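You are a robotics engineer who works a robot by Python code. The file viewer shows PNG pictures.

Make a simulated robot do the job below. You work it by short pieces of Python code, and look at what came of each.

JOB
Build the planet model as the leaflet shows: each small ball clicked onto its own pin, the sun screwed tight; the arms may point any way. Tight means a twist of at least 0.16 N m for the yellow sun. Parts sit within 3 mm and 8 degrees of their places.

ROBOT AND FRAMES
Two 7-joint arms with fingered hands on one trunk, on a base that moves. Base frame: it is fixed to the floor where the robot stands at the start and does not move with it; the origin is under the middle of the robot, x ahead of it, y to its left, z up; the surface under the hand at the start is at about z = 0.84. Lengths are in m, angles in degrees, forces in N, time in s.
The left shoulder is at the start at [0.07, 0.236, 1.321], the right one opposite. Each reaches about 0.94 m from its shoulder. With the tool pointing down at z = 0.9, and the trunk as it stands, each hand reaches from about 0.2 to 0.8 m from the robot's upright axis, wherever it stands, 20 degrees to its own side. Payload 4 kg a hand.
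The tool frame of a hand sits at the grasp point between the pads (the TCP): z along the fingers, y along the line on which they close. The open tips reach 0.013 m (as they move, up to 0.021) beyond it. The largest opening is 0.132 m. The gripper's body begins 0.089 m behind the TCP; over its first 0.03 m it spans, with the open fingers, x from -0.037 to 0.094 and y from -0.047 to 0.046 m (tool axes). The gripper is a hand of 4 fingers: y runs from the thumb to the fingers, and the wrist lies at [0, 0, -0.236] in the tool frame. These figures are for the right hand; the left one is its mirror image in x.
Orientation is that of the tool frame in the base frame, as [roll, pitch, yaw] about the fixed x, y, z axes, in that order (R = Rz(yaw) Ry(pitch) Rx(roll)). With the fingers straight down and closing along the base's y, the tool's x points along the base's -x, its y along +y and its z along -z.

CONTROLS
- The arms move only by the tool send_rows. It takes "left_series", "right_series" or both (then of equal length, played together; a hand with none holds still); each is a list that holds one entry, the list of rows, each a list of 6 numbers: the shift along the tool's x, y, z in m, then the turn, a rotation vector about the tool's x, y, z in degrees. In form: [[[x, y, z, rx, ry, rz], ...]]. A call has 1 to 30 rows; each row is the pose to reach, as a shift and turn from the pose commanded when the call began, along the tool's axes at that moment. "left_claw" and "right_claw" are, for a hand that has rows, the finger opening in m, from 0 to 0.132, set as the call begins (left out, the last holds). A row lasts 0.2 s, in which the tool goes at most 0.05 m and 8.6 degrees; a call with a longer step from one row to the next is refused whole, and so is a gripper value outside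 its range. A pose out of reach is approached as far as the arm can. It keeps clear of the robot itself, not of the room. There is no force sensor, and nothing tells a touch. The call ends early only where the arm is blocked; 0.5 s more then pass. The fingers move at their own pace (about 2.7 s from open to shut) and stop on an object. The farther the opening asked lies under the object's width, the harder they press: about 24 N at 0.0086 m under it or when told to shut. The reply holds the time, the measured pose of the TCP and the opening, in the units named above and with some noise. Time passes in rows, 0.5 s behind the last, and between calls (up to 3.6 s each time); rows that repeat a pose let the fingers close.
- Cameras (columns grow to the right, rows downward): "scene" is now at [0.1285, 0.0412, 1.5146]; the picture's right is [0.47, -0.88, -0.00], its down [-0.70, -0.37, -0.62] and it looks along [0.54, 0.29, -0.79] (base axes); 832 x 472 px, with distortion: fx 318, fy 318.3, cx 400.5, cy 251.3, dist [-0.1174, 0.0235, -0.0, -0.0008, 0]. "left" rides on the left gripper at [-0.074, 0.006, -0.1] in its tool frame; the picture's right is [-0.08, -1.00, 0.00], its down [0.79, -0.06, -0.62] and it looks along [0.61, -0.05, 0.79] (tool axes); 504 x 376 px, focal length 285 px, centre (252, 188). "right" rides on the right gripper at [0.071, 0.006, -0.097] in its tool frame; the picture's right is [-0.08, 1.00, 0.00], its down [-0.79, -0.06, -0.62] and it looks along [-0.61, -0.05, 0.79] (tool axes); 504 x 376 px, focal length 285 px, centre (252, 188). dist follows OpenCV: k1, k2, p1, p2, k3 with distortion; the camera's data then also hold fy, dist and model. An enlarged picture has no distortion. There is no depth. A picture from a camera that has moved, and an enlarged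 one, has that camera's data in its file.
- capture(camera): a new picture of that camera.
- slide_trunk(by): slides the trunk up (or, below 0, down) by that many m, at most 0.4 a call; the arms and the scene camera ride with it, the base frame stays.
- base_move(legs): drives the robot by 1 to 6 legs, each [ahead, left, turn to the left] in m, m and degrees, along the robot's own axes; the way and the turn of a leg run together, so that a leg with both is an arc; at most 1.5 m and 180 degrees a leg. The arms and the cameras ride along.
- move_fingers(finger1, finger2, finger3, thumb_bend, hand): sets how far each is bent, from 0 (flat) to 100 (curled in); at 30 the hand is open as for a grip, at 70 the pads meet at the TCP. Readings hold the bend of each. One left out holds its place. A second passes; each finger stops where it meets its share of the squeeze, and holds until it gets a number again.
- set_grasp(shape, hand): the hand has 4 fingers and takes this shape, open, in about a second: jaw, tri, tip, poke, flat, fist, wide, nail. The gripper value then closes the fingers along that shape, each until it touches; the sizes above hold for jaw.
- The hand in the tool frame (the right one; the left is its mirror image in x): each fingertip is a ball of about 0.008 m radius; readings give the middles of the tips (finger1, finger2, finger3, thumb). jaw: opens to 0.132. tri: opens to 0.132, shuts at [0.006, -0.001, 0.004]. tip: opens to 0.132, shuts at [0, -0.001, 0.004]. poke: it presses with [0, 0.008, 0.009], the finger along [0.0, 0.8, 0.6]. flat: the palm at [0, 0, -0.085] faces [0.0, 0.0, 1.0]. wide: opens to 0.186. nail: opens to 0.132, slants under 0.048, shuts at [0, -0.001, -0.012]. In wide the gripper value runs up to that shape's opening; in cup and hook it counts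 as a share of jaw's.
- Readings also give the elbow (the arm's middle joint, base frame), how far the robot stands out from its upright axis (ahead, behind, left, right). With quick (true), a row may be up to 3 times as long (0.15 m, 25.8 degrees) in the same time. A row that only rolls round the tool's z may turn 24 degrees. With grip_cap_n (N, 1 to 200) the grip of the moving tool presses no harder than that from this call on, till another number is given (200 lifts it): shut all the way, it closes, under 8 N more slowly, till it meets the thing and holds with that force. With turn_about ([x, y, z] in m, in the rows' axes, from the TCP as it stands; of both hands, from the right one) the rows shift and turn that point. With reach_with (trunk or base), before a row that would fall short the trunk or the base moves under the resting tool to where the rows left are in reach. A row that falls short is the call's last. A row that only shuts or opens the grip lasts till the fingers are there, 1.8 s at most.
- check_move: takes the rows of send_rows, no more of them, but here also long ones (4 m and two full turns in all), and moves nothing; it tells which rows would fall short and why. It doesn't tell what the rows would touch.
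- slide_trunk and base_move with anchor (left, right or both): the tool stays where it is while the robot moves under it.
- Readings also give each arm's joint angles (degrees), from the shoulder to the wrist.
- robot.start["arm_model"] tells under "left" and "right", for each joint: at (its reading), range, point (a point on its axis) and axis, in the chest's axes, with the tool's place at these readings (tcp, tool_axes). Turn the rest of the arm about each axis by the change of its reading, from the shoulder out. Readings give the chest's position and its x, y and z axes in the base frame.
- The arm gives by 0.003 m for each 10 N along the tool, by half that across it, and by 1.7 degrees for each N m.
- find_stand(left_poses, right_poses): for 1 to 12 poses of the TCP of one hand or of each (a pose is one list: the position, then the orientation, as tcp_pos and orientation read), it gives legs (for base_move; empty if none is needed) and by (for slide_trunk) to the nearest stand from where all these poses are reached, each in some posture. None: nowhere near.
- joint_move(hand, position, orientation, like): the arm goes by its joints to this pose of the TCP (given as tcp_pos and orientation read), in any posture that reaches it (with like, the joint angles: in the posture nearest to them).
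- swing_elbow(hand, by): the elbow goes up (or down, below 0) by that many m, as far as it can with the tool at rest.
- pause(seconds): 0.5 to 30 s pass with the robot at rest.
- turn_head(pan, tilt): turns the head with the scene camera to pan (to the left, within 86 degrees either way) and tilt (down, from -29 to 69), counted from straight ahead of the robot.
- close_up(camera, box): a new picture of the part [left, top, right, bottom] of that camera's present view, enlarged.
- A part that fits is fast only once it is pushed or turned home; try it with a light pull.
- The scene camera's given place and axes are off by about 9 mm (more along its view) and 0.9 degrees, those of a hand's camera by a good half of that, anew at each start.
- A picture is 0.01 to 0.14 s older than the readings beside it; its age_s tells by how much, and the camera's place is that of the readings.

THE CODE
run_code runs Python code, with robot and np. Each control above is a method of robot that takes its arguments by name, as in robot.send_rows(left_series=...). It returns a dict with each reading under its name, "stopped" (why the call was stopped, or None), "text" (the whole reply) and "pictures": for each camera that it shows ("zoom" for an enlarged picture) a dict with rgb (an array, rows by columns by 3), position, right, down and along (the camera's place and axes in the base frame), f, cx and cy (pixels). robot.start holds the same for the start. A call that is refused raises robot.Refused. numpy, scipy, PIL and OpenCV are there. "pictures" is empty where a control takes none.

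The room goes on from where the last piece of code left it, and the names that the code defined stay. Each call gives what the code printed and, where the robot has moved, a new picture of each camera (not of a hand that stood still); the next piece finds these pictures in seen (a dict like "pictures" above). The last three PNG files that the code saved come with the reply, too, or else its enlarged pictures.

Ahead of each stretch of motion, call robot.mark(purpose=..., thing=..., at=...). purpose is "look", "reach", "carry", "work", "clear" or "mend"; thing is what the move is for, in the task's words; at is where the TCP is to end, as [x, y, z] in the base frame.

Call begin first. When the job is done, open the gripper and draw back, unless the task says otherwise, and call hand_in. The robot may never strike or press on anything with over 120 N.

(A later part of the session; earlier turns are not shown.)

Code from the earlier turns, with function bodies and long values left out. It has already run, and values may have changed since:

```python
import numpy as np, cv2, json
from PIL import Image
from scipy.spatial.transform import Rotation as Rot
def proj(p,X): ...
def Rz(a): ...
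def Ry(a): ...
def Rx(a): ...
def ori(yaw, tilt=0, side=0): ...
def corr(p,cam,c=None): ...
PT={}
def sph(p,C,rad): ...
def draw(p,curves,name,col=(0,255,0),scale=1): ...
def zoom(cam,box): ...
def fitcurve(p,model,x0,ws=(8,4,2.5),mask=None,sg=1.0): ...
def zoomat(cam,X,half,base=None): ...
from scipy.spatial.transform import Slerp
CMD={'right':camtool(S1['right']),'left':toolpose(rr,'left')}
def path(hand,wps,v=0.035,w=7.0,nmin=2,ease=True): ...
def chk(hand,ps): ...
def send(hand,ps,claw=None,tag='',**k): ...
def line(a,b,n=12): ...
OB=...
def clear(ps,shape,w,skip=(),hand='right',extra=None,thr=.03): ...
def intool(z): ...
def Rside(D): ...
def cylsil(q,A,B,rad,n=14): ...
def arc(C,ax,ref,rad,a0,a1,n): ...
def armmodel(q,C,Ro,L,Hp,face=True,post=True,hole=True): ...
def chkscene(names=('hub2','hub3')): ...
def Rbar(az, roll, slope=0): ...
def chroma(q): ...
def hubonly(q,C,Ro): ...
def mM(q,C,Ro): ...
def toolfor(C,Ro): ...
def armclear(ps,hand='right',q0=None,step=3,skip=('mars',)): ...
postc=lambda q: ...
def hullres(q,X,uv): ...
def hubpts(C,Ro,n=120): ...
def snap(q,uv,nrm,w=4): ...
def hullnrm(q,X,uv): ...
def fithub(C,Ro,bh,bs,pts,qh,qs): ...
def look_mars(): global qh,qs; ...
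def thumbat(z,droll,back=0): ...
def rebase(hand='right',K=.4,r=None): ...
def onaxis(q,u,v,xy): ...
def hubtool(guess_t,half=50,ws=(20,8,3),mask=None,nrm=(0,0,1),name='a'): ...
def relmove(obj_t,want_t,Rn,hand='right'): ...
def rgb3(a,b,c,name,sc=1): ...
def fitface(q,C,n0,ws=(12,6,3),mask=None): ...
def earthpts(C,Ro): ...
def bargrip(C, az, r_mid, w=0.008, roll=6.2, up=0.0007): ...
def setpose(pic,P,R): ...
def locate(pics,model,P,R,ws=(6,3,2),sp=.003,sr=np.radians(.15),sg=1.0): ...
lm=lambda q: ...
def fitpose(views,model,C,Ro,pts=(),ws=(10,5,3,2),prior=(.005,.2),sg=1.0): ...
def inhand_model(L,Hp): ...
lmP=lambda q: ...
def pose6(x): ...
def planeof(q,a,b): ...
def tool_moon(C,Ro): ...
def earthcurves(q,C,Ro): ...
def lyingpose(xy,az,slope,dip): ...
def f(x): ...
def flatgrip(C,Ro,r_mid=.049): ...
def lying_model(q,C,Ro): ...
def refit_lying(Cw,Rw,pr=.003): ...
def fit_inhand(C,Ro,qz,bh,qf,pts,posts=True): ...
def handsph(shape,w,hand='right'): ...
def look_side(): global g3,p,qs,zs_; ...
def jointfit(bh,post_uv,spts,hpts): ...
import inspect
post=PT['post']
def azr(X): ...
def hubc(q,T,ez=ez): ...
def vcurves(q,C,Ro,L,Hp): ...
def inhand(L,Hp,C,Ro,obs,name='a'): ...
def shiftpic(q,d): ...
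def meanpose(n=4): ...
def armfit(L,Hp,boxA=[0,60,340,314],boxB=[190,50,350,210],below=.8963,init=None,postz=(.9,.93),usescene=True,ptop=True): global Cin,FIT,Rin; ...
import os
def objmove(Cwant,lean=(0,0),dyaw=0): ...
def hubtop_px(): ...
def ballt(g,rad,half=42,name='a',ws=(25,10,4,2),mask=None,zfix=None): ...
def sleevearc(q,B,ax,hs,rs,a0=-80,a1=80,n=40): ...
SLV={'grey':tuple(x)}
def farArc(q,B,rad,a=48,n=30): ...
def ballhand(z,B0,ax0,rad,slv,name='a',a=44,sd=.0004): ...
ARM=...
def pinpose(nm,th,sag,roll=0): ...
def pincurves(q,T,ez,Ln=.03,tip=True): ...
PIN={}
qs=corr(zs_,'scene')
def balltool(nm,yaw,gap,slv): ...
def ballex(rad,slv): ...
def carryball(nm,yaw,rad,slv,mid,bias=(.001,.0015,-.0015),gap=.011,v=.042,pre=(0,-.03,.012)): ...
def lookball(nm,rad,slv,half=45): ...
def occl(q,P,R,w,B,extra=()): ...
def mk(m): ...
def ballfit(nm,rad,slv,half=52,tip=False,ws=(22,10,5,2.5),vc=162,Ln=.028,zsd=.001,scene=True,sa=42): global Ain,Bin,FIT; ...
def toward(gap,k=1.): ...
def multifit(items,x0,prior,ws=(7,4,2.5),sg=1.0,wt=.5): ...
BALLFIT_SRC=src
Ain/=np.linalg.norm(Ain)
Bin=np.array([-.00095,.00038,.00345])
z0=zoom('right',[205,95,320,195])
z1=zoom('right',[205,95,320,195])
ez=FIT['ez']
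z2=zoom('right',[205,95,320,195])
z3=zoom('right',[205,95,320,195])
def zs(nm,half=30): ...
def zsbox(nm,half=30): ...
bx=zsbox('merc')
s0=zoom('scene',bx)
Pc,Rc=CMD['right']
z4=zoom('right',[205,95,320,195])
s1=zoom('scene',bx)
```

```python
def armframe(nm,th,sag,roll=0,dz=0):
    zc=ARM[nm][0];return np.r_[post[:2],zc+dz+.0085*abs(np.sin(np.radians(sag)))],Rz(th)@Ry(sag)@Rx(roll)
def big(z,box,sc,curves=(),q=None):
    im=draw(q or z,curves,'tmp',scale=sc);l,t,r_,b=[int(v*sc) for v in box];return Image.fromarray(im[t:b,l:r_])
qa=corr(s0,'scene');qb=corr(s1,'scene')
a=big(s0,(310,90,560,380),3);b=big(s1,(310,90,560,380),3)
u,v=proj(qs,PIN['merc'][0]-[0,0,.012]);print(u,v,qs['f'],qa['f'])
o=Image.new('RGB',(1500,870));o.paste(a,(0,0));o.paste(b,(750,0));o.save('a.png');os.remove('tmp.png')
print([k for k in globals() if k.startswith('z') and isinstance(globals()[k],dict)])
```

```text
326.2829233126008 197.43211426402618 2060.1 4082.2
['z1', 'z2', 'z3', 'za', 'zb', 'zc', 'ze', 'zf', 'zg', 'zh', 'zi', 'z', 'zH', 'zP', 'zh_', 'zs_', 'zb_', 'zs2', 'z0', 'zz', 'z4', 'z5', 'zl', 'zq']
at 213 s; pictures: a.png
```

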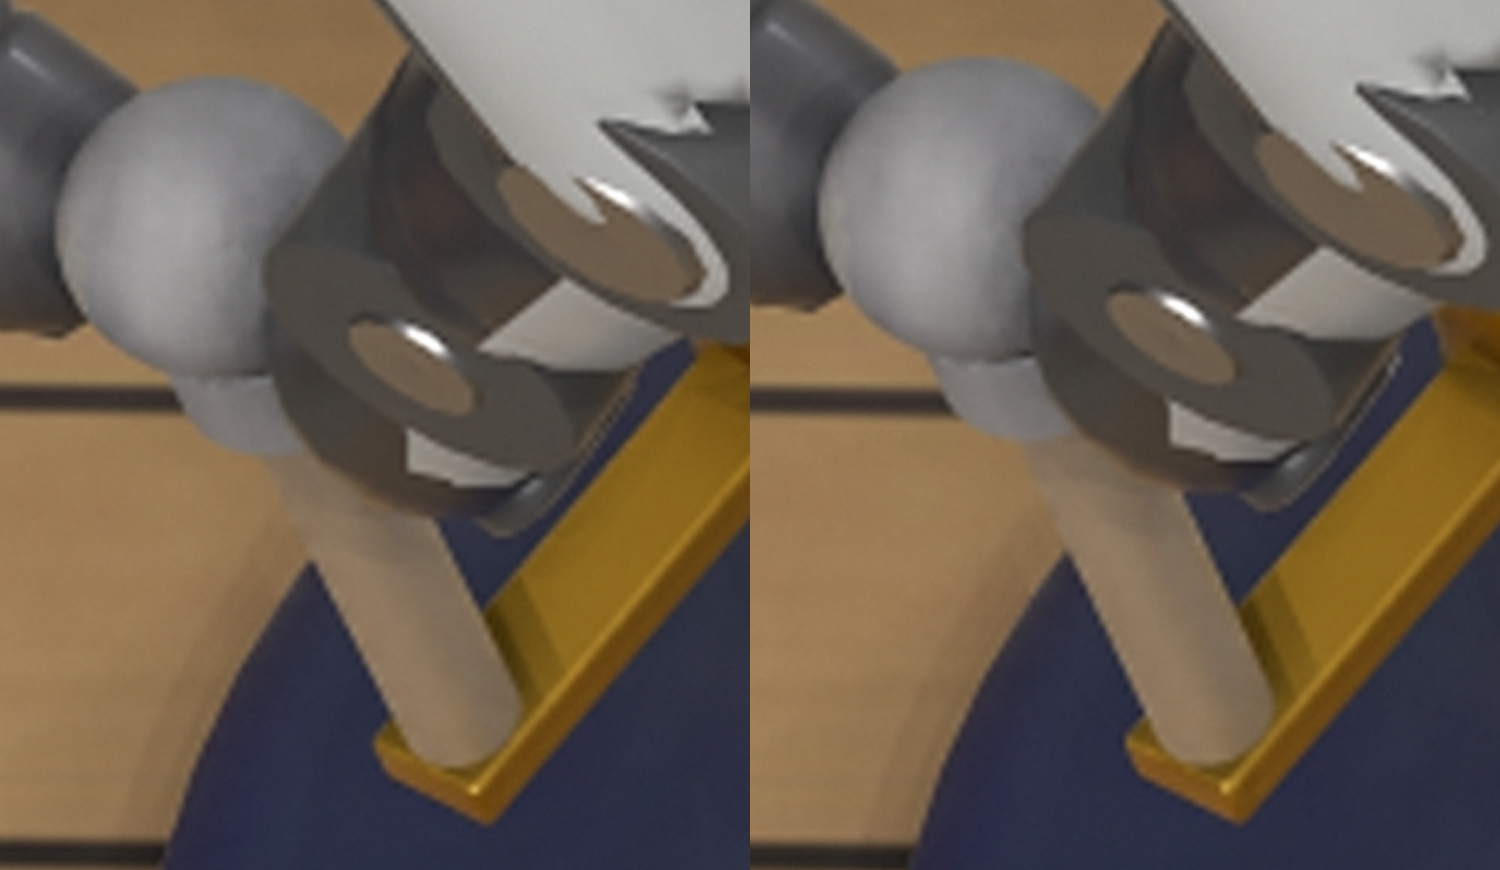

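```python
def barcurves(q,nm,C,Ro,h1=.022,hb=.00175):
    zc,L,Hp,off,_=ARM[nm];ex,ey,ez=Ro.T;F=C+ex*L+ey*off
    cs=cylsil(q,F+ez*.006,F+ez*h1,.0035,16)+[sleevearc(q,F,ez,hb,.0035,-70,70,14)]
    if off==0:
        s=np.sign((np.array(q['position'])-C)@ey)
        cs+=[line(C+ex*max(.022,L-.03)+ey*.004*s-ez*hb,C+ex*(L+.003)+ey*.004*s-ez*hb,14),line(C+ex*max(.02,L-.03)-ey*.004*s+ez*hb,C+ex*(L-.014)-ey*.004*s+ez*hb,8)]
        if (np.array(q['position'])-C)@ex>0: cs+=[line(C+ex*(L+.004)-ey*.003-ez*hb,C+ex*(L+.004)+ey*.003-ez*hb,8)]
    return cs
def seatfit(q,nm,th,sag,rad=None,slv=None,mask=None,h1=.022,name='a',hs0=None,ws=(8,4,2.5),sc=2):
    zc,L,Hp,off,_=ARM[nm];hs0=Hp-.0055 if hs0 is None else hs0
    def fr(x): return armframe(nm,th+np.degrees(x[0]),sag+np.degrees(x[1]),np.degrees(x[2]),x[3])
    def top(x,q_):
        C,Ro=fr(x);F=C+Ro@np.array([L,off,0]);ez=Ro[:,2]
        if rad is None: return [sleevearc(q_,F,ez,hs0+x[4],.0035,-100,100,20)]
        B=F+ez*(hs0+x[4]+slv[0])+Ro@np.r_[x[5:7],0];return [sph(q_,B,rad),sleevearc(q_,F,ez,hs0+x[4],slv[1],-80,80,20)]
    items=[(lambda x:q,lambda x,q_:barcurves(q_,nm,*fr(x),h1),mask),(lambda x:q,top,mask)]
    x=multifit(items,np.zeros(7),lambda x:np.r_[x[0]/.1,x[1]/.03,x[2]/.01,x[3]/.0005,x[4]/.005,x[5:7]/.0003],ws=ws)
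    print(nm,'dir',round(th+np.degrees(x[0]),2),'sag',round(sag+np.degrees(x[1]),2),'roll',np.degrees(x[2]).round(2),'dz',round(x[3]*1e3,2),'height of shoulder/mouth',round((hs0+x[4])*1e3,2),'rel',round(x[4]*1e3,2),'lat',np.round(x[5:]*1e3,2))
    return draw(q,items[0][1](x,q)+top(x,q),name,scale=sc)
i0=seatfit(qs,'merc',160,1.45,h1=.03,sc=4)
thumb=lambda E:~((E[:,0]>392)&(E[:,1]<268)&(E[:,1]>115))
i1=seatfit(qa,'merc',159.3,1.6,.00845,SLV['grey'],thumb,h1=.018)
i2=seatfit(qb,'merc',160,.6,.00845,SLV['grey'],thumb,h1=.018)
o=Image.new('RGB',(1500,600));o.paste(Image.fromarray(i0[530:1130,1100:1600]),(0,0));o.paste(Image.fromarray(i1[180:780,620:1120]),(500,0));o.paste(Image.fromarray(i2[180:780,620:1120]),(1000,0));o.save('a.png')
```

```text
n 93 in1px 91 med 0.22
merc dir 159.65 sag 1.03 roll -0.13 dz 0.04 height of shoulder/mouth 37.05 rel -1.25 lat [0. 0.]
n 104 in1px 102 med 0.12
merc dir 159.19 sag 1.93 roll -0.01 dz 0.2 height of shoulder/mouth 37.89 rel -0.41 lat [0.06 0.01]
n 103 in1px 101 med 0.23
merc dir 159.92 sag 0.5 roll 0.11 dz 0.38 height of shoulder/mouth 37.95 rel -0.35 lat [ 0.1  -0.06]
at 213 s; pictures: a.png
```

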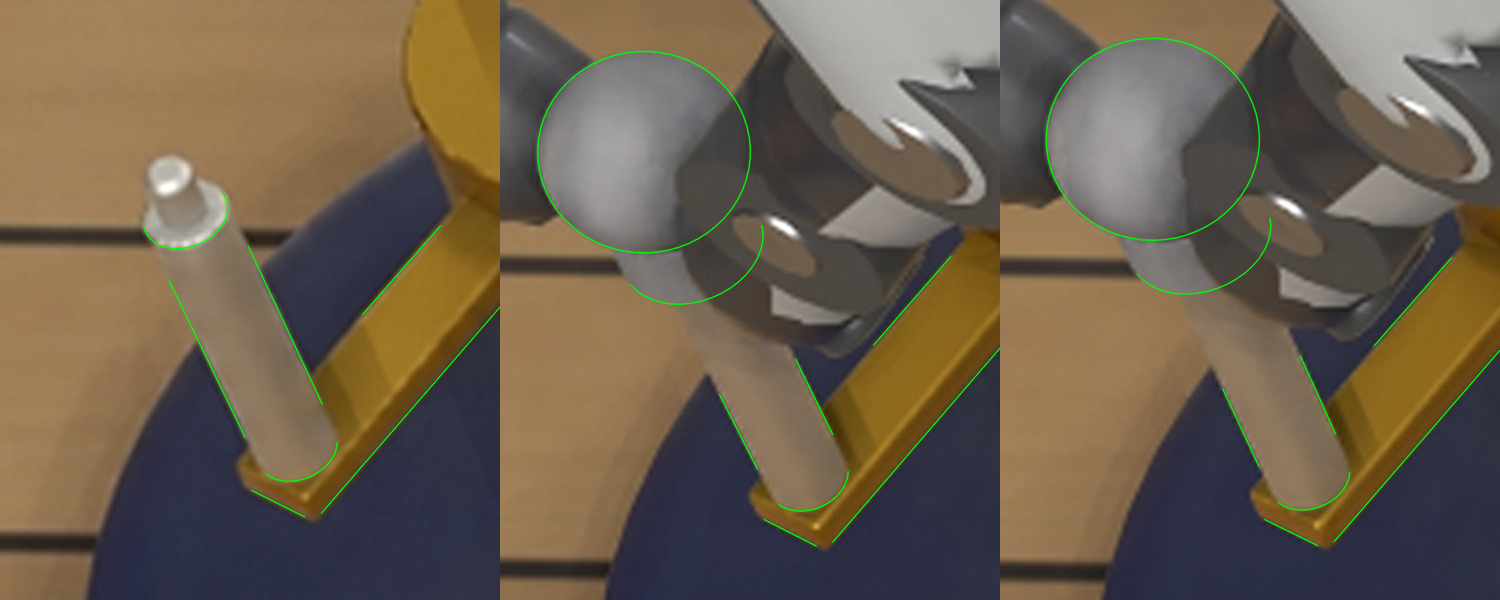

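```python
Pc,Rc=CMD['right']
r=send('right',[(Pc+ez*z,Rc) for z in(.0012,.0022)],tag='pull test grey 2')
z5=zoom('right',[205,95,320,195]);rgb3(z4,z5,z5,'b',2);s2=zoom('scene',bx);rgb3(s1,s2,s2,'c',1.5);print(meanpose()[0]-CMD['right'][0])
i3=seatfit(corr(s2,'scene'),'merc',160,-.3,.00845,SLV['grey'],lambda E:thumb(E+[0,7]),h1=.018,ws=(12,6,3,2.5))
```

```text
pull test grey 2 t 213.9 stopped None | cmd [0.5311 0.6228 0.9801] read-cmd mm [-0.6 -1.4  1.5] deg [ 0.21 -0.23 -0.18] w 0.0114
   cam-cmd mm [ 0.49 -0.91  1.81] deg [ 0.18 -0.32 -0.12]
   tips [[0.0231, 0.077, 0.0042], [-0.0004, 0.0129, 0.0045], [-0.0229, 0.0785, 0.0027], [-0.0001, -0.0155, 0.0042]] q [100.9, -3.0, -114.7, 67.1, -70.5, 16.5, 116.1]
[ 0.0003 -0.001   0.0018]
n 106 in1px 101 med 0.23
merc dir 159.9 sag -0.2 roll 0.21 dz 0.36 height of shoulder/mouth 38.22 rel -0.08 lat [ 0.11 -0.08]
at 214 s; pictures: scene, b.png, c.png, a.png
```

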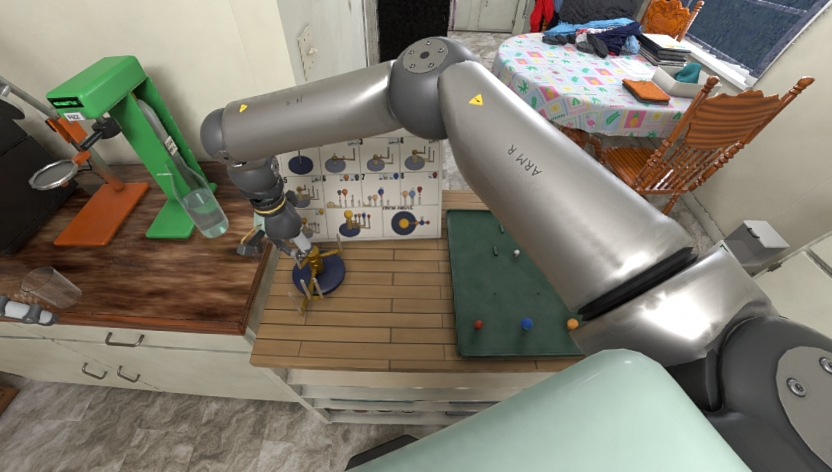

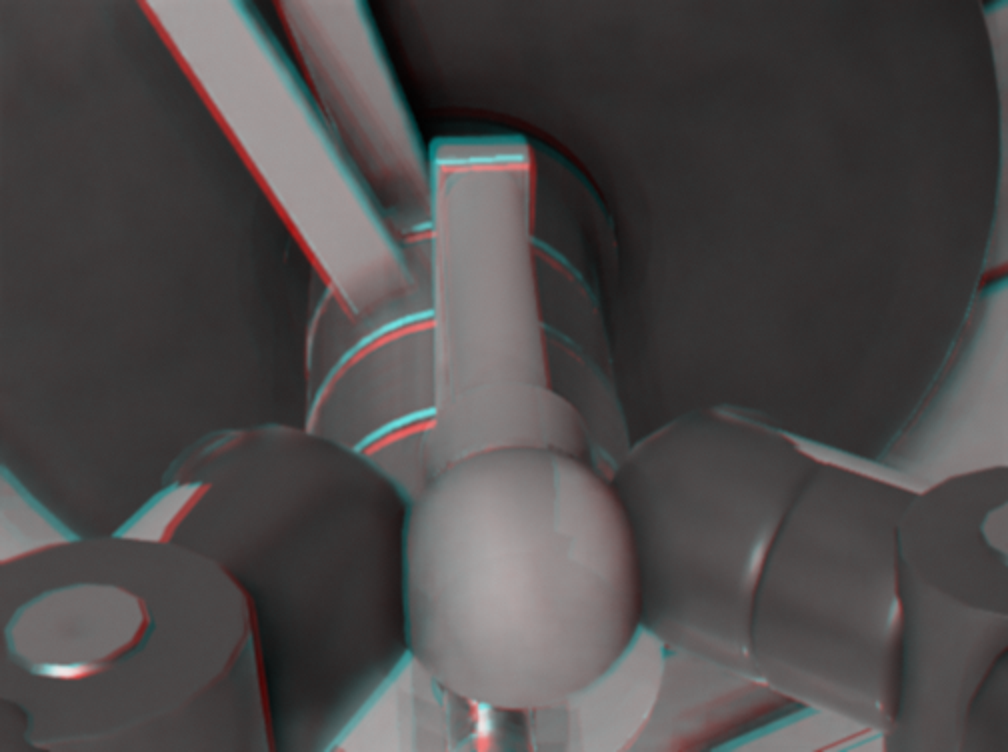

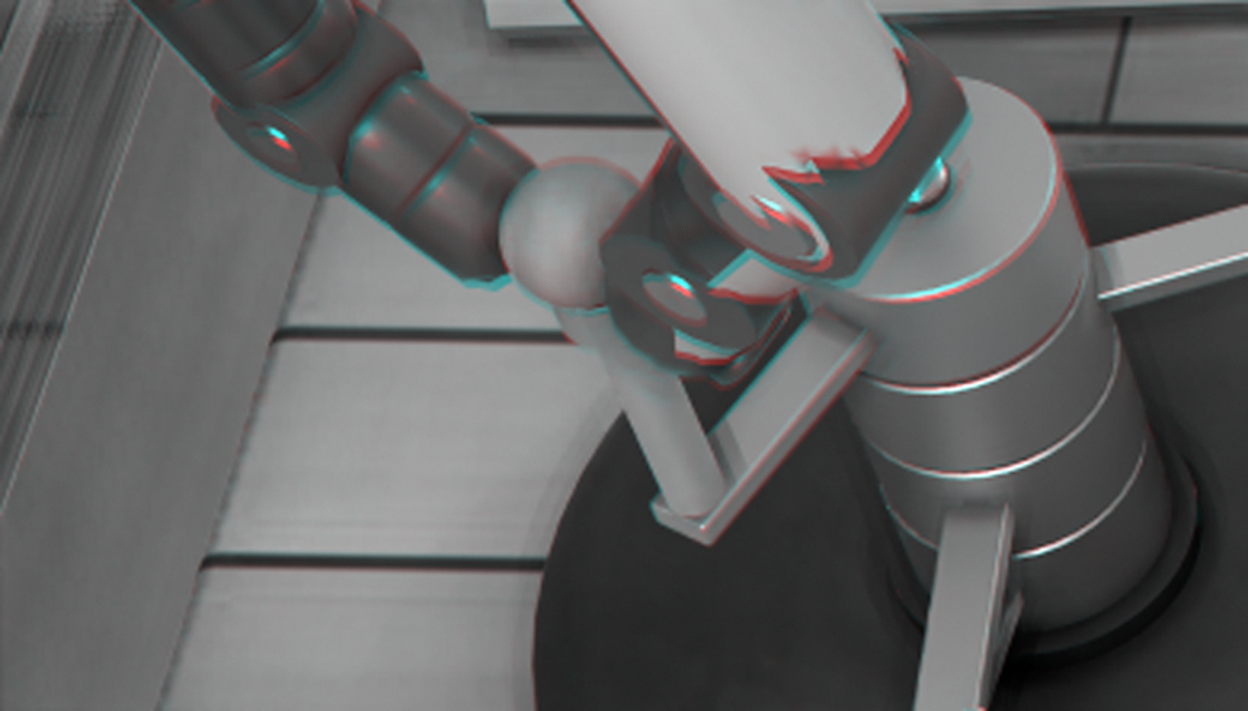

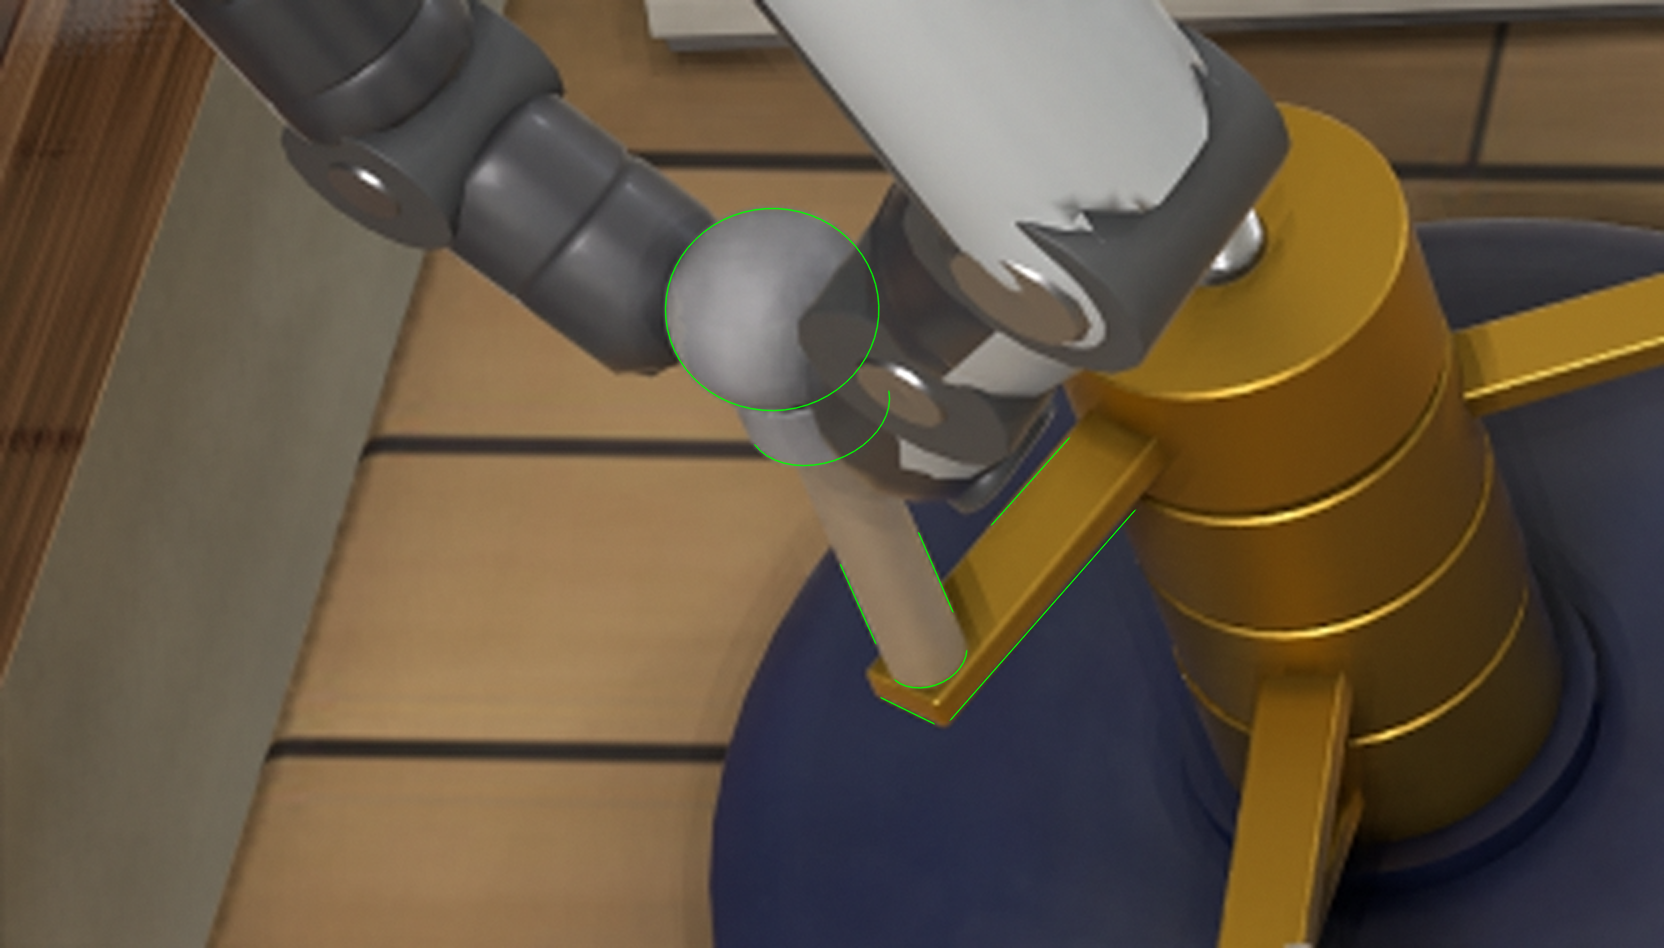

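```python
OB['grey']=(np.array([PIN['merc'][0]+[0,0,.0085]]),.0085);PLACED={'grey':PIN['merc'][0]+[0,0,.0085]}
def toball(name,yaw,claw,mid,thing,rise=.03,hov=.034,down=.003,nh=2):
    Pc,Rc=CMD['right'];Rg=ori(yaw);G=PT[name]+[-.001,.001,0];sl=Slerp([0,1],Rot.from_matrix([Rc,Rg]));P0_=Pc-[0,0,down]
    keepc=CMD['right'];CMD['right']=(P0_,Rc)
    wps=[(P0_+[0,0,.015],Rc),(P0_+[0,-.003,rise+.012],Rc)]+[(np.array(m),sl(f).as_matrix()) for m,f in zip(mid,np.linspace(.25,.85,len(mid)))]+[(G+[0,.015,hov+.025],Rg),(G+[.001,.001,hov],Rg)]
    ps=[(P0_,Rc)]*(nh+1)+path('right',wps,v=.045,w=7.5);CMD['right']=keepc
    clear(ps[nh+2:],'tip',claw,thr=.02);c=chk('right',ps)
    print('at grasp:');clear([(G+[0,0,.0043],Rg)],'tip',claw,thr=.04,skip=(name,))
    if 'every row' in c['text'] and len(ps)<=30:
        robot.mark(purpose='reach',thing=thing,at=np.round(G+[0,0,.004],3).tolist())
        r=send('right',ps,claw=claw,tag='to '+name)
        Pm,Rm,sd=meanpose();g=Rm.T@(G-Pm);print('expected',g*1e3);return g
g=toball('orange',-35,.032,[(.535,.50,1.02),(.52,.15,.965)],'orange ball')
bt,z=ballt(g,.012,zfix=g[2])
s3=zoom('scene',bx);i3=seatfit(corr(s3,'scene'),'merc',159.6,1.2,.00845,SLV['grey'],None,h1=.026,ws=(12,6,3,2.5),name='b',sc=1.5)
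```

```text
clearances {'grey': (0.0185, 0.0, (0.0, -0.026, 0.004)), 'orange': (0.0174, 20.0, (0.0, -0.026, 0.004))}
25 rows: every row is in reach
right fingertips at the last pose, as now bent (base frame): [[0.526, 0.062, 0.897], [0.508, -0.003, 0.896], [0.564, 0.036, 0.898], [0.492, -0.027, 0.897]]
at grasp:
clearances {'blue': (0.0327, 0.0, (0.023, 0.103, -0.011))}
to orange t 220.0 stopped None | cmd [ 0.5026 -0.013   0.8998] read-cmd mm [-2.8  0.2  1.3] deg [ 0.33 -0.23 -0.3 ] w 0.0305
   cam-cmd mm [-2.93 -1.62  0.22] deg [ 0.24 -0.11 -0.19]
   tips [[0.0236, 0.1028, -0.012], [-0.0004, 0.0244, 0.0054], [-0.0233, 0.1037, -0.0117], [-0.0004, -0.0267, 0.0031]] q [87.6, 106.9, -110.9, 123.5, -69.5, -12.0, 79.3]
expected [-1.429   1.1454 34.4446]
at z prior [-1.63  1.02 34.44]
ball in tool [-2.61  1.04 36.2 ] (57, 60, 0.24)
n 154 in1px 138 med 0.25
merc dir 159.79 sag 1.29 roll -0.41 dz -0.13 height of shoulder/mouth 38.26 rel -0.04 lat [-0.03  0.06]
at 220 s; pictures: scene, right, a.png, b.png
```

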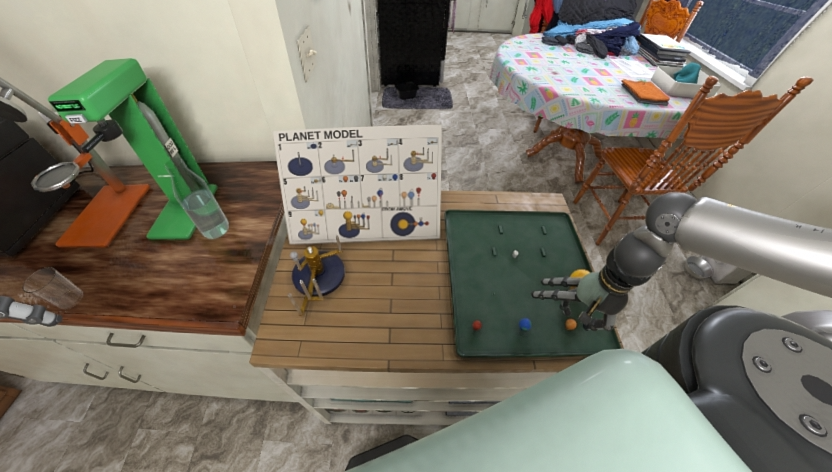

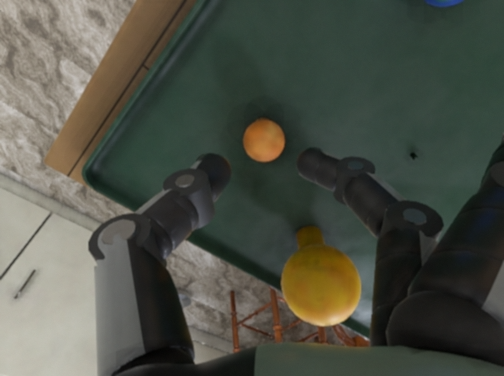

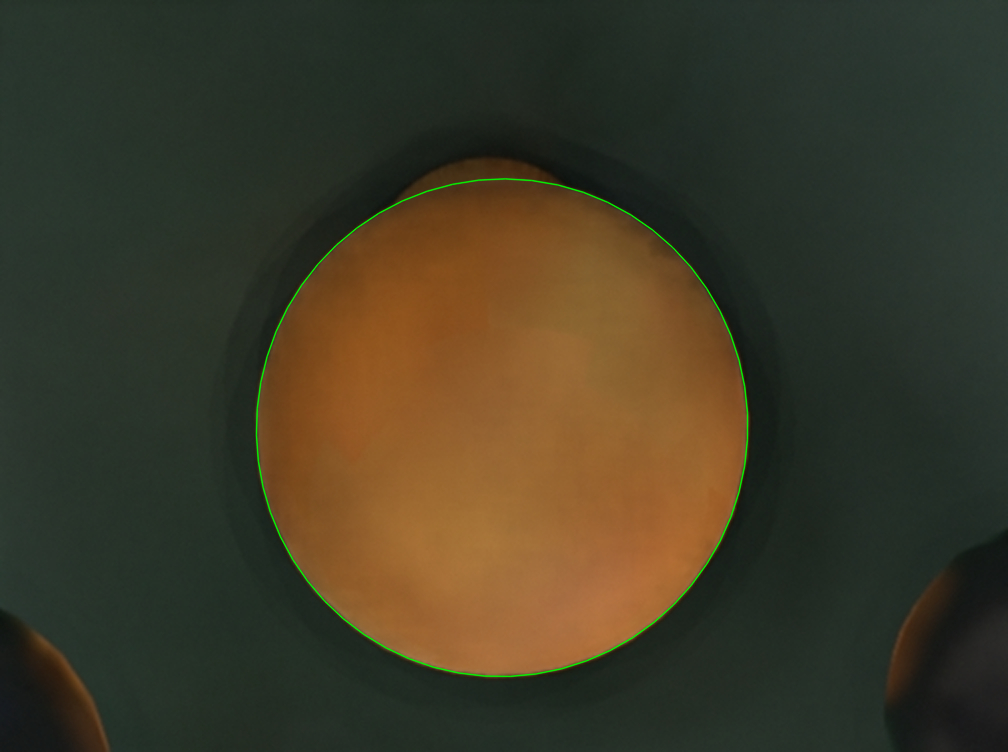

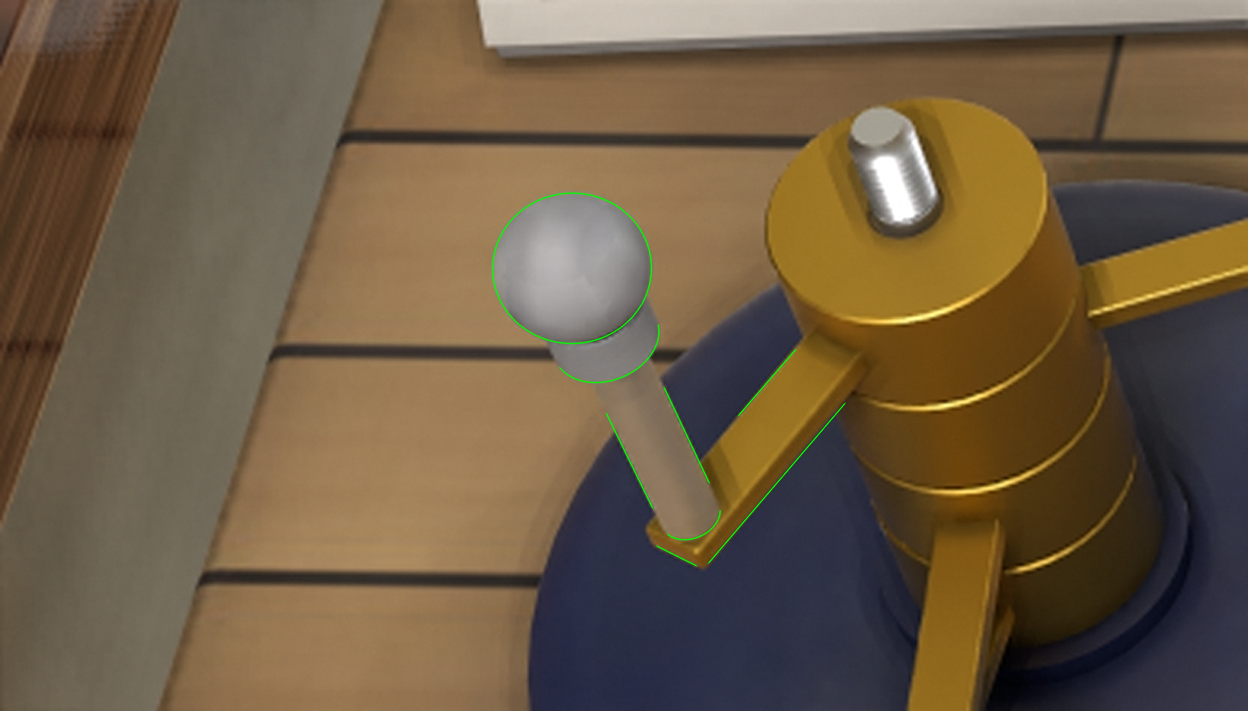

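```python
def downball(name,bt,rad,claw=None,want=(0,-.0002,.0044)):
    Pc,Rc=CMD['right'];Pg=relmove(bt,want,Rc)
    r=send('right',path('right',[(Pg+[0,0,.014],Rc),(Pg,Rc)],v=.009),claw=claw,tag='down '+name)
    Pm,Rm,sd=meanpose();print(Pm);b,z=ballt(np.array(want),rad,zfix=want[2]);q=intool(z);dn=Rm.T@[0,0,-1.]
    h0=np.sqrt((rad+.00005)**2-.006**2)+.008
    x,i=fitcurve(q,lambda x:sleevearc(q,b,dn,x[0],.00594,-50,50),[h0],ws=(10,5,3));print('sleeve',h0*1e3,x*1e3,i);SLV[name]=(x[0],.00594)
    draw(q,[sph(q,b,rad),sleevearc(q,b,dn,*SLV[name])],'a',scale=2);return b,dn
bt,dn=downball('orange',np.array([-.0024,.001,.0358]),.01195)
```

```text
down orange t 221.4 stopped None | cmd [ 0.5053 -0.0134  0.8684] read-cmd mm [-0.4 -0.6  2.6] deg [ 0.33 -0.23 -0.2 ] w 0.0305
   cam-cmd mm [-2.49 -2.16  0.84] deg [ 0.29 -0.17 -0.22]
   tips [[0.0236, 0.1028, -0.012], [-0.0004, 0.0244, 0.0054], [-0.0233, 0.1037, -0.0117], [-0.0004, -0.0267, 0.0031]] q [85.2, 103.7, -115.3, 119.9, -62.5, -13.4, 77.6]
[ 0.5032 -0.0152  0.8696]
at z prior [ 1.19 -1.17  4.4 ]
ball in tool [ 1.06 -1.18  4.6 ] (54, 60, 0.22)
sleeve 18.392304845413264 [18.0529] (40, 40, 0.01)
at 221 s; pictures: scene, right, a.png
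```

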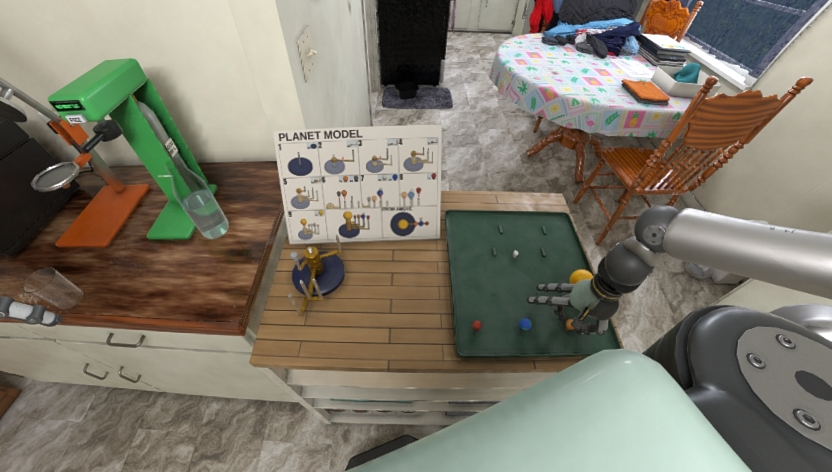

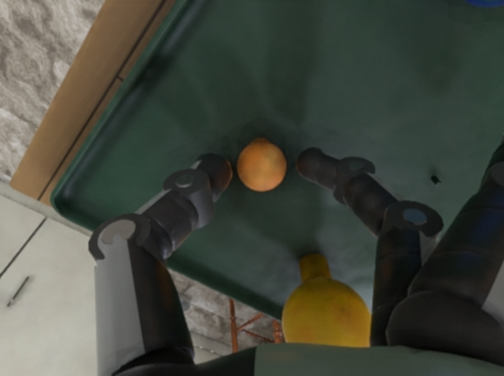

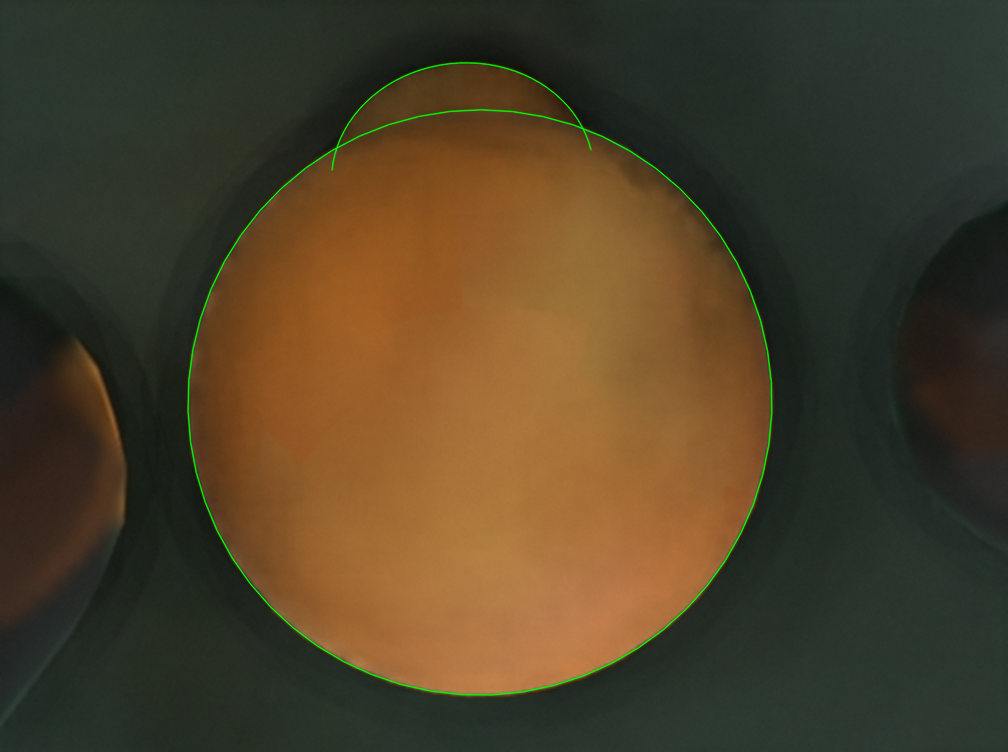

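```python
def pickball(name,bt,dn,rad,thing,at,want=(0,-.0002)):
    global Bin,Ain
    Pc,Rc=CMD['right'];d=np.r_[bt[:2]-want,0];Pg=Pc+Rc@d
    r=send('right',[(Pg,Rc)]*3,claw=2*rad-.0078,tag='pinch '+name)
    robot.mark(purpose='carry',thing=thing,at=at)
    r=send('right',[(Pg+[0,0,z_],Rc) for z_ in(.003,.008,.015)],tag='lift '+name)
    z=zoom('right',[212,118,312,200]);Bin,Ain=ballhand(z,bt-d+[-.0005,.0005,-.0004],dn,rad,SLV[name],a=50)
    return .4<r['right_gripper_width']/(2*rad)<1.05 and np.linalg.norm(Bin-[0,0,.004])<.003
src=inspect.getsource(ballhand).replace("a0=-75,a1=75","a0=-SA(rad),a1=SA(rad)");exec(src)
SA=lambda rad: 70 if rad<.0105 else 50 if rad<.0125 else 42
src=BALLFIT_SRC.replace("a0=-70,a1=70","a0=-SA(rad),a1=SA(rad)");exec(src);BALLFIT_SRC=src
ok=pickball('orange',bt,dn,.01195,'orange ball onto the Venus arm\'s pin',[0.606,0.546,0.99]);print(ok)
if ok:
    HELD=('orange',);ps=carryball('venus',-15,.01195,SLV['orange'],[(.505,.06,.94),(.555,.36,1.0)],bias=(.0015,.001,-.002),pre=(-.005,-.03,.008))
    if ps:
        r=send('right',ps,tag='hover orange');ballfit('venus',.01195,SLV['orange'],half=58,vc=165)
```

```text
pinch orange t 222.5 stopped None | cmd [ 0.5038 -0.0135  0.8684] read-cmd mm [-1.7 -0.5  2.4] deg [ 0.33 -0.23 -0.2 ] w 0.02
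   cam-cmd mm [-2.64 -1.02  1.04] deg [ 0.37 -0.23 -0.19]
   tips [[0.0233, 0.0976, -0.007], [0.0008, 0.0174, 0.0041], [-0.0236, 0.0978, -0.0071], [0.0002, -0.0178, 0.0035]] q [85.1, 104.0, -115.3, 120.3, -62.5, -13.5, 77.6]
lift orange t 223.6 stopped None | cmd [ 0.5038 -0.0135  0.8834] read-cmd mm [-1.2 -2.1  0.8] deg [ 0.33 -0.23 -0.2 ] w 0.0185
   cam-cmd mm [-2.35 -1.11  0.18] deg [ 0.31 -0.23 -0.19]
   tips [[0.0228, 0.0795, 0.0018], [-0.0001, 0.0169, 0.0056], [-0.0231, 0.0821, 0.0018], [0.0002, -0.0178, 0.0035]] q [85.5, 105.3, -112.7, 121.6, -65.5, -12.7, 78.3]
n 70 in1px 70 med 0.03
ball [-0.19 -0.13  4.43] axis tilt deg [-0.03 -1.27] mouth [-0.2  -0.53 22.48]
True
clearances {'venus': (0.009, 17.0, (-0.0, -0.0, 0.017))}
18 rows: every row is in reach
right fingertips at the last pose, as now bent (base frame): [[0.605, 0.629, 1.001], [0.611, 0.562, 0.997], [0.65, 0.619, 1.002], [0.601, 0.528, 0.998]]
hover orange t 228.4 stopped None | cmd [0.607  0.5471 0.9992] read-cmd mm [-1.4  0.2  1.7] deg [ 0.04 -0.04 -0.2 ] w 0.0186
   cam-cmd mm [-2.45 -1.61  2.99] deg [-0.01  0.07 -0.14]
   tips [[0.0231, 0.0773, 0.0039], [-0.0001, 0.0169, 0.0056], [-0.0223, 0.0771, 0.003], [0.0002, -0.0178, 0.0035]] q [103.0, 10.0, -115.2, 70.4, -71.4, 19.1, 105.9]
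n 235 in1px 214 med 0.23
meas-cmd [-2.25 -1.25  2.74] tool-meas [ 1.01  1.07 -1.52] Bin [-0.38 -0.    4.83] pin d [-0.2  -0.22  0.37]
GAP 9.47 LAT [0.65 1.2 ] axis err deg [ 0.03 -0.21]
at 228 s; pictures: scene, right, a.png, b.png, c.png
```

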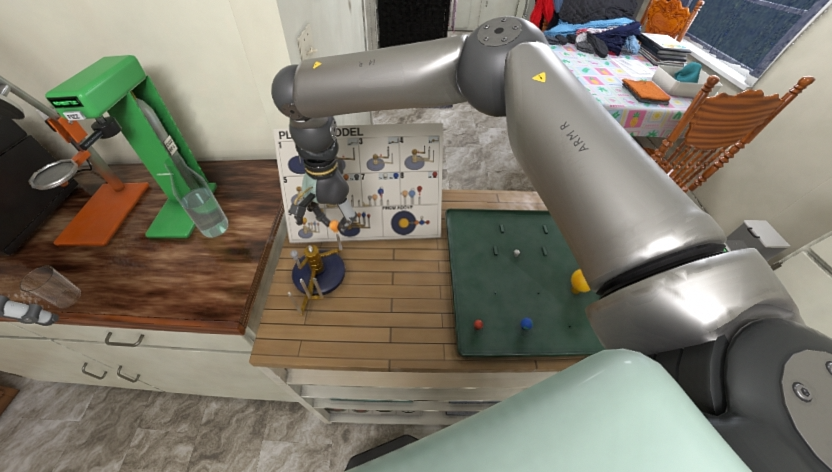

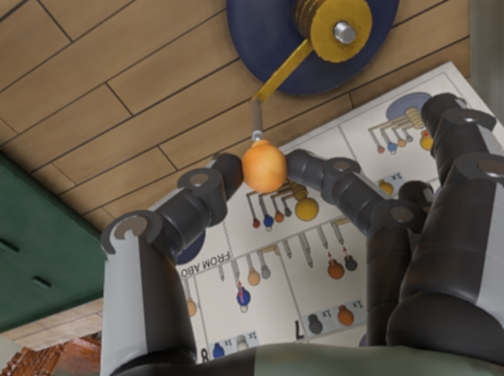

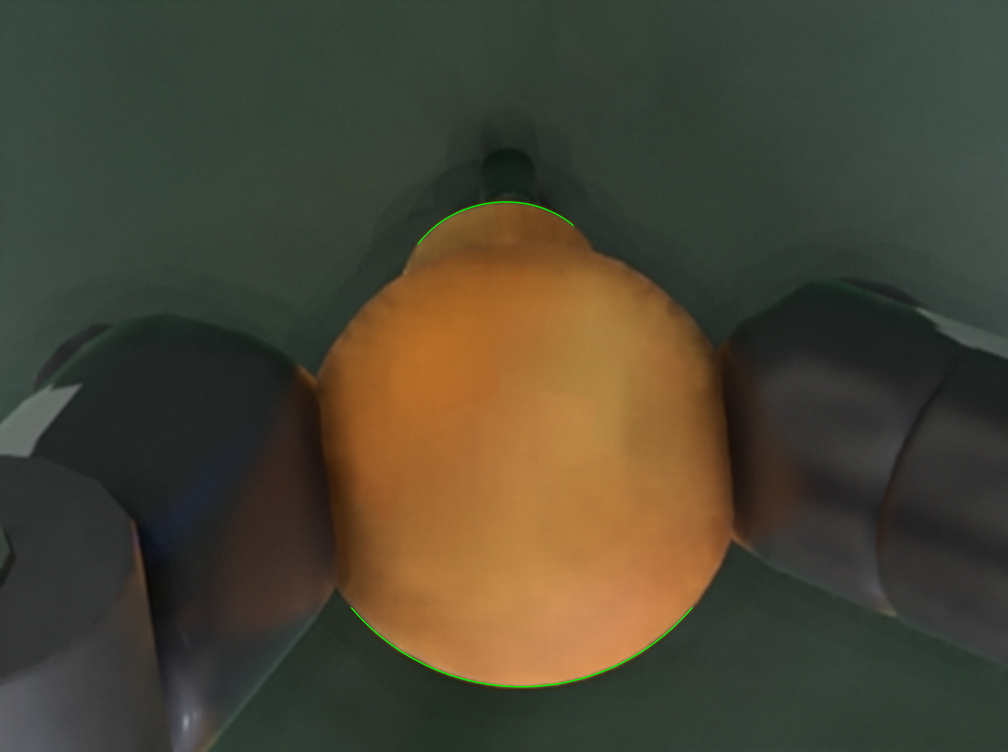

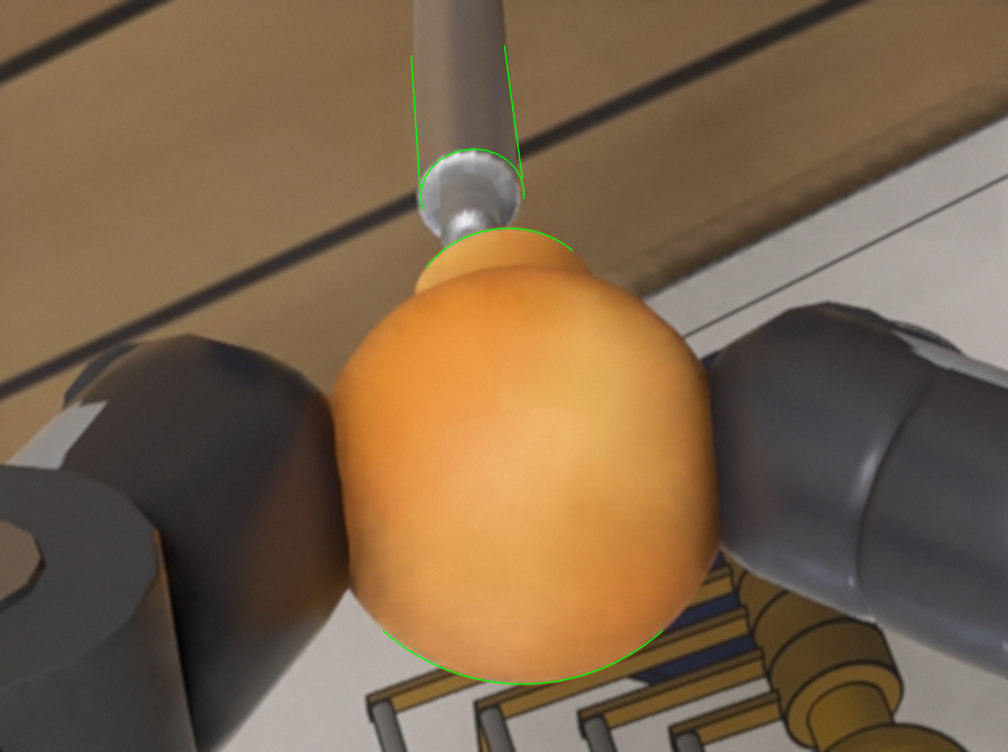

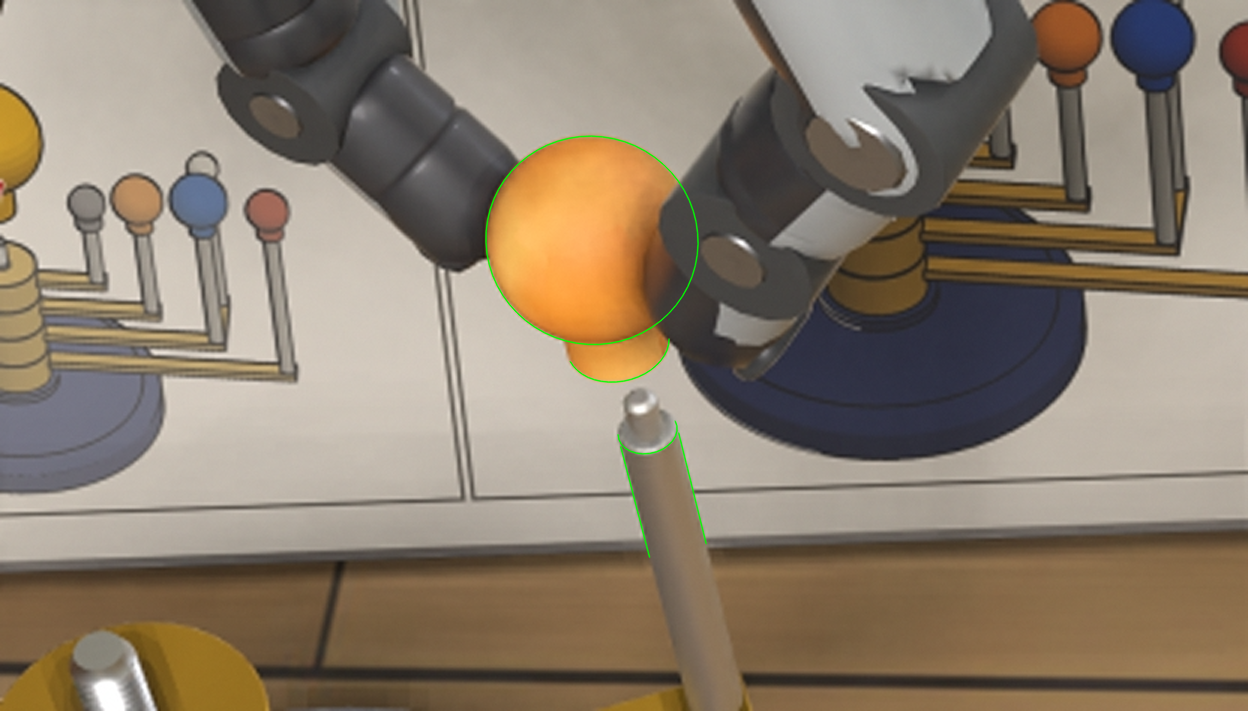

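```python
def nearenter(nm,name,rad,half=58,vc=165):
    global z0,z1
    Pn,Rn=toward(.002,.8)
    r=send('right',[(Pn+FIT['ez']*z,Rn) for z in(.006,.0025,0)],tag='near '+name)
    ballfit(nm,rad,SLV[name],half=half,vc=vc,ws=(12,6,3,2.5))
    if np.linalg.norm(FIT['lat'])>.0016 or FIT['gap']<.0003: print('HOLD');return False
    PIN[nm]=(FIT['T'],FIT['ez']);z0=zoom('right',[200,95,325,205])
    robot.mark(purpose='work',thing='click the %s ball onto its pin'%name,at=np.round(CMD['right'][0]-[0,0,.01],3).tolist())
    Pn,Rn=toward(0,.85)
    r=send('right',[(Pn+FIT['ez']*z,Rn) for z in(min(.0012,FIT['gap']*.7),0,-.0014,-.0028,-.004)],tag='enter '+name)
    z1=zoom('right',[200,95,325,205]);rgb3(z0,z1,z1,'a',2)
    ballfit(nm,rad,SLV[name],half=half,vc=vc,ws=(8,5,3,2.5));return True
def zsbox(nm,half=40,dz=.022):
    p=corr(robot.capture(camera='scene')['pictures']['scene'],'scene');u,v=proj(p,PIN[nm][0]-[0,0,dz]);return [u-half,v-half*.567,u+half,v+half*.567]
bx=zsbox('venus');sb=zoom('scene',bx);i0=seatfit(corr(sb,'scene'),'venus',297.1,-.4,h1=.045,name='d')
ok=nearenter('venus','orange',.01195)
```

```text
n 86 in1px 76 med 0.43
venus dir 298.62 sag -0.18 roll 0.02 dz 0.12 height of shoulder/mouth 54.53 rel -1.77 lat [0. 0.]
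near orange t 229.4 stopped None | cmd [0.6065 0.5461 0.9917] read-cmd mm [-0.2 -1.9  2.2] deg [ 0.04 -0.04 -0.2 ] w 0.0186
   cam-cmd mm [-1.03 -0.66  1.33] deg [ 0.02  0.08 -0.06]
   tips [[0.0231, 0.0773, 0.0039], [-0.0001, 0.0169, 0.0056], [-0.0223, 0.0771, 0.003], [0.0002, -0.0178, 0.0035]] q [102.2, 10.2, -115.3, 70.7, -70.9, 18.3, 106.0]
n 222 in1px 204 med 0.23
meas-cmd [-0.88 -0.91  1.51] tool-meas [-0.36  0.18 -1.08] Bin [-0.52  0.06  5.04] pin d [-0.04 -0.17  0.22]
GAP 1.14 LAT [ 0.1  -0.37] axis err deg [ 0.16 -0.04]
enter orange t 230.8 stopped None | cmd [0.6065 0.5464 0.9866] read-cmd mm [-0.7  0.8  2.3] deg [ 0.04 -0.04 -0.1 ] w 0.0186
   cam-cmd mm [-2.01 -2.37  2.62] deg [ 0.05  0.03 -0.13]
   tips [[0.0231, 0.0773, 0.0039], [-0.0001, 0.0169, 0.0056], [-0.0223, 0.0771, 0.003], [0.0002, -0.0178, 0.0035]] q [101.7, 10.1, -115.4, 70.3, -70.6, 18.0, 105.9]
n 196 in1px 188 med 0.24
meas-cmd [-1.75 -1.74  2.56] tool-meas [-0.17  0.66 -0.41] Bin [-0.55  0.08  5.09] pin d [-0.16 -0.16  0.  ]
GAP -2.33 LAT [-0.51 -0.27] axis err deg [0.3  0.04]
at 231 s; pictures: scene, right, a.png, b.png, c.png
```

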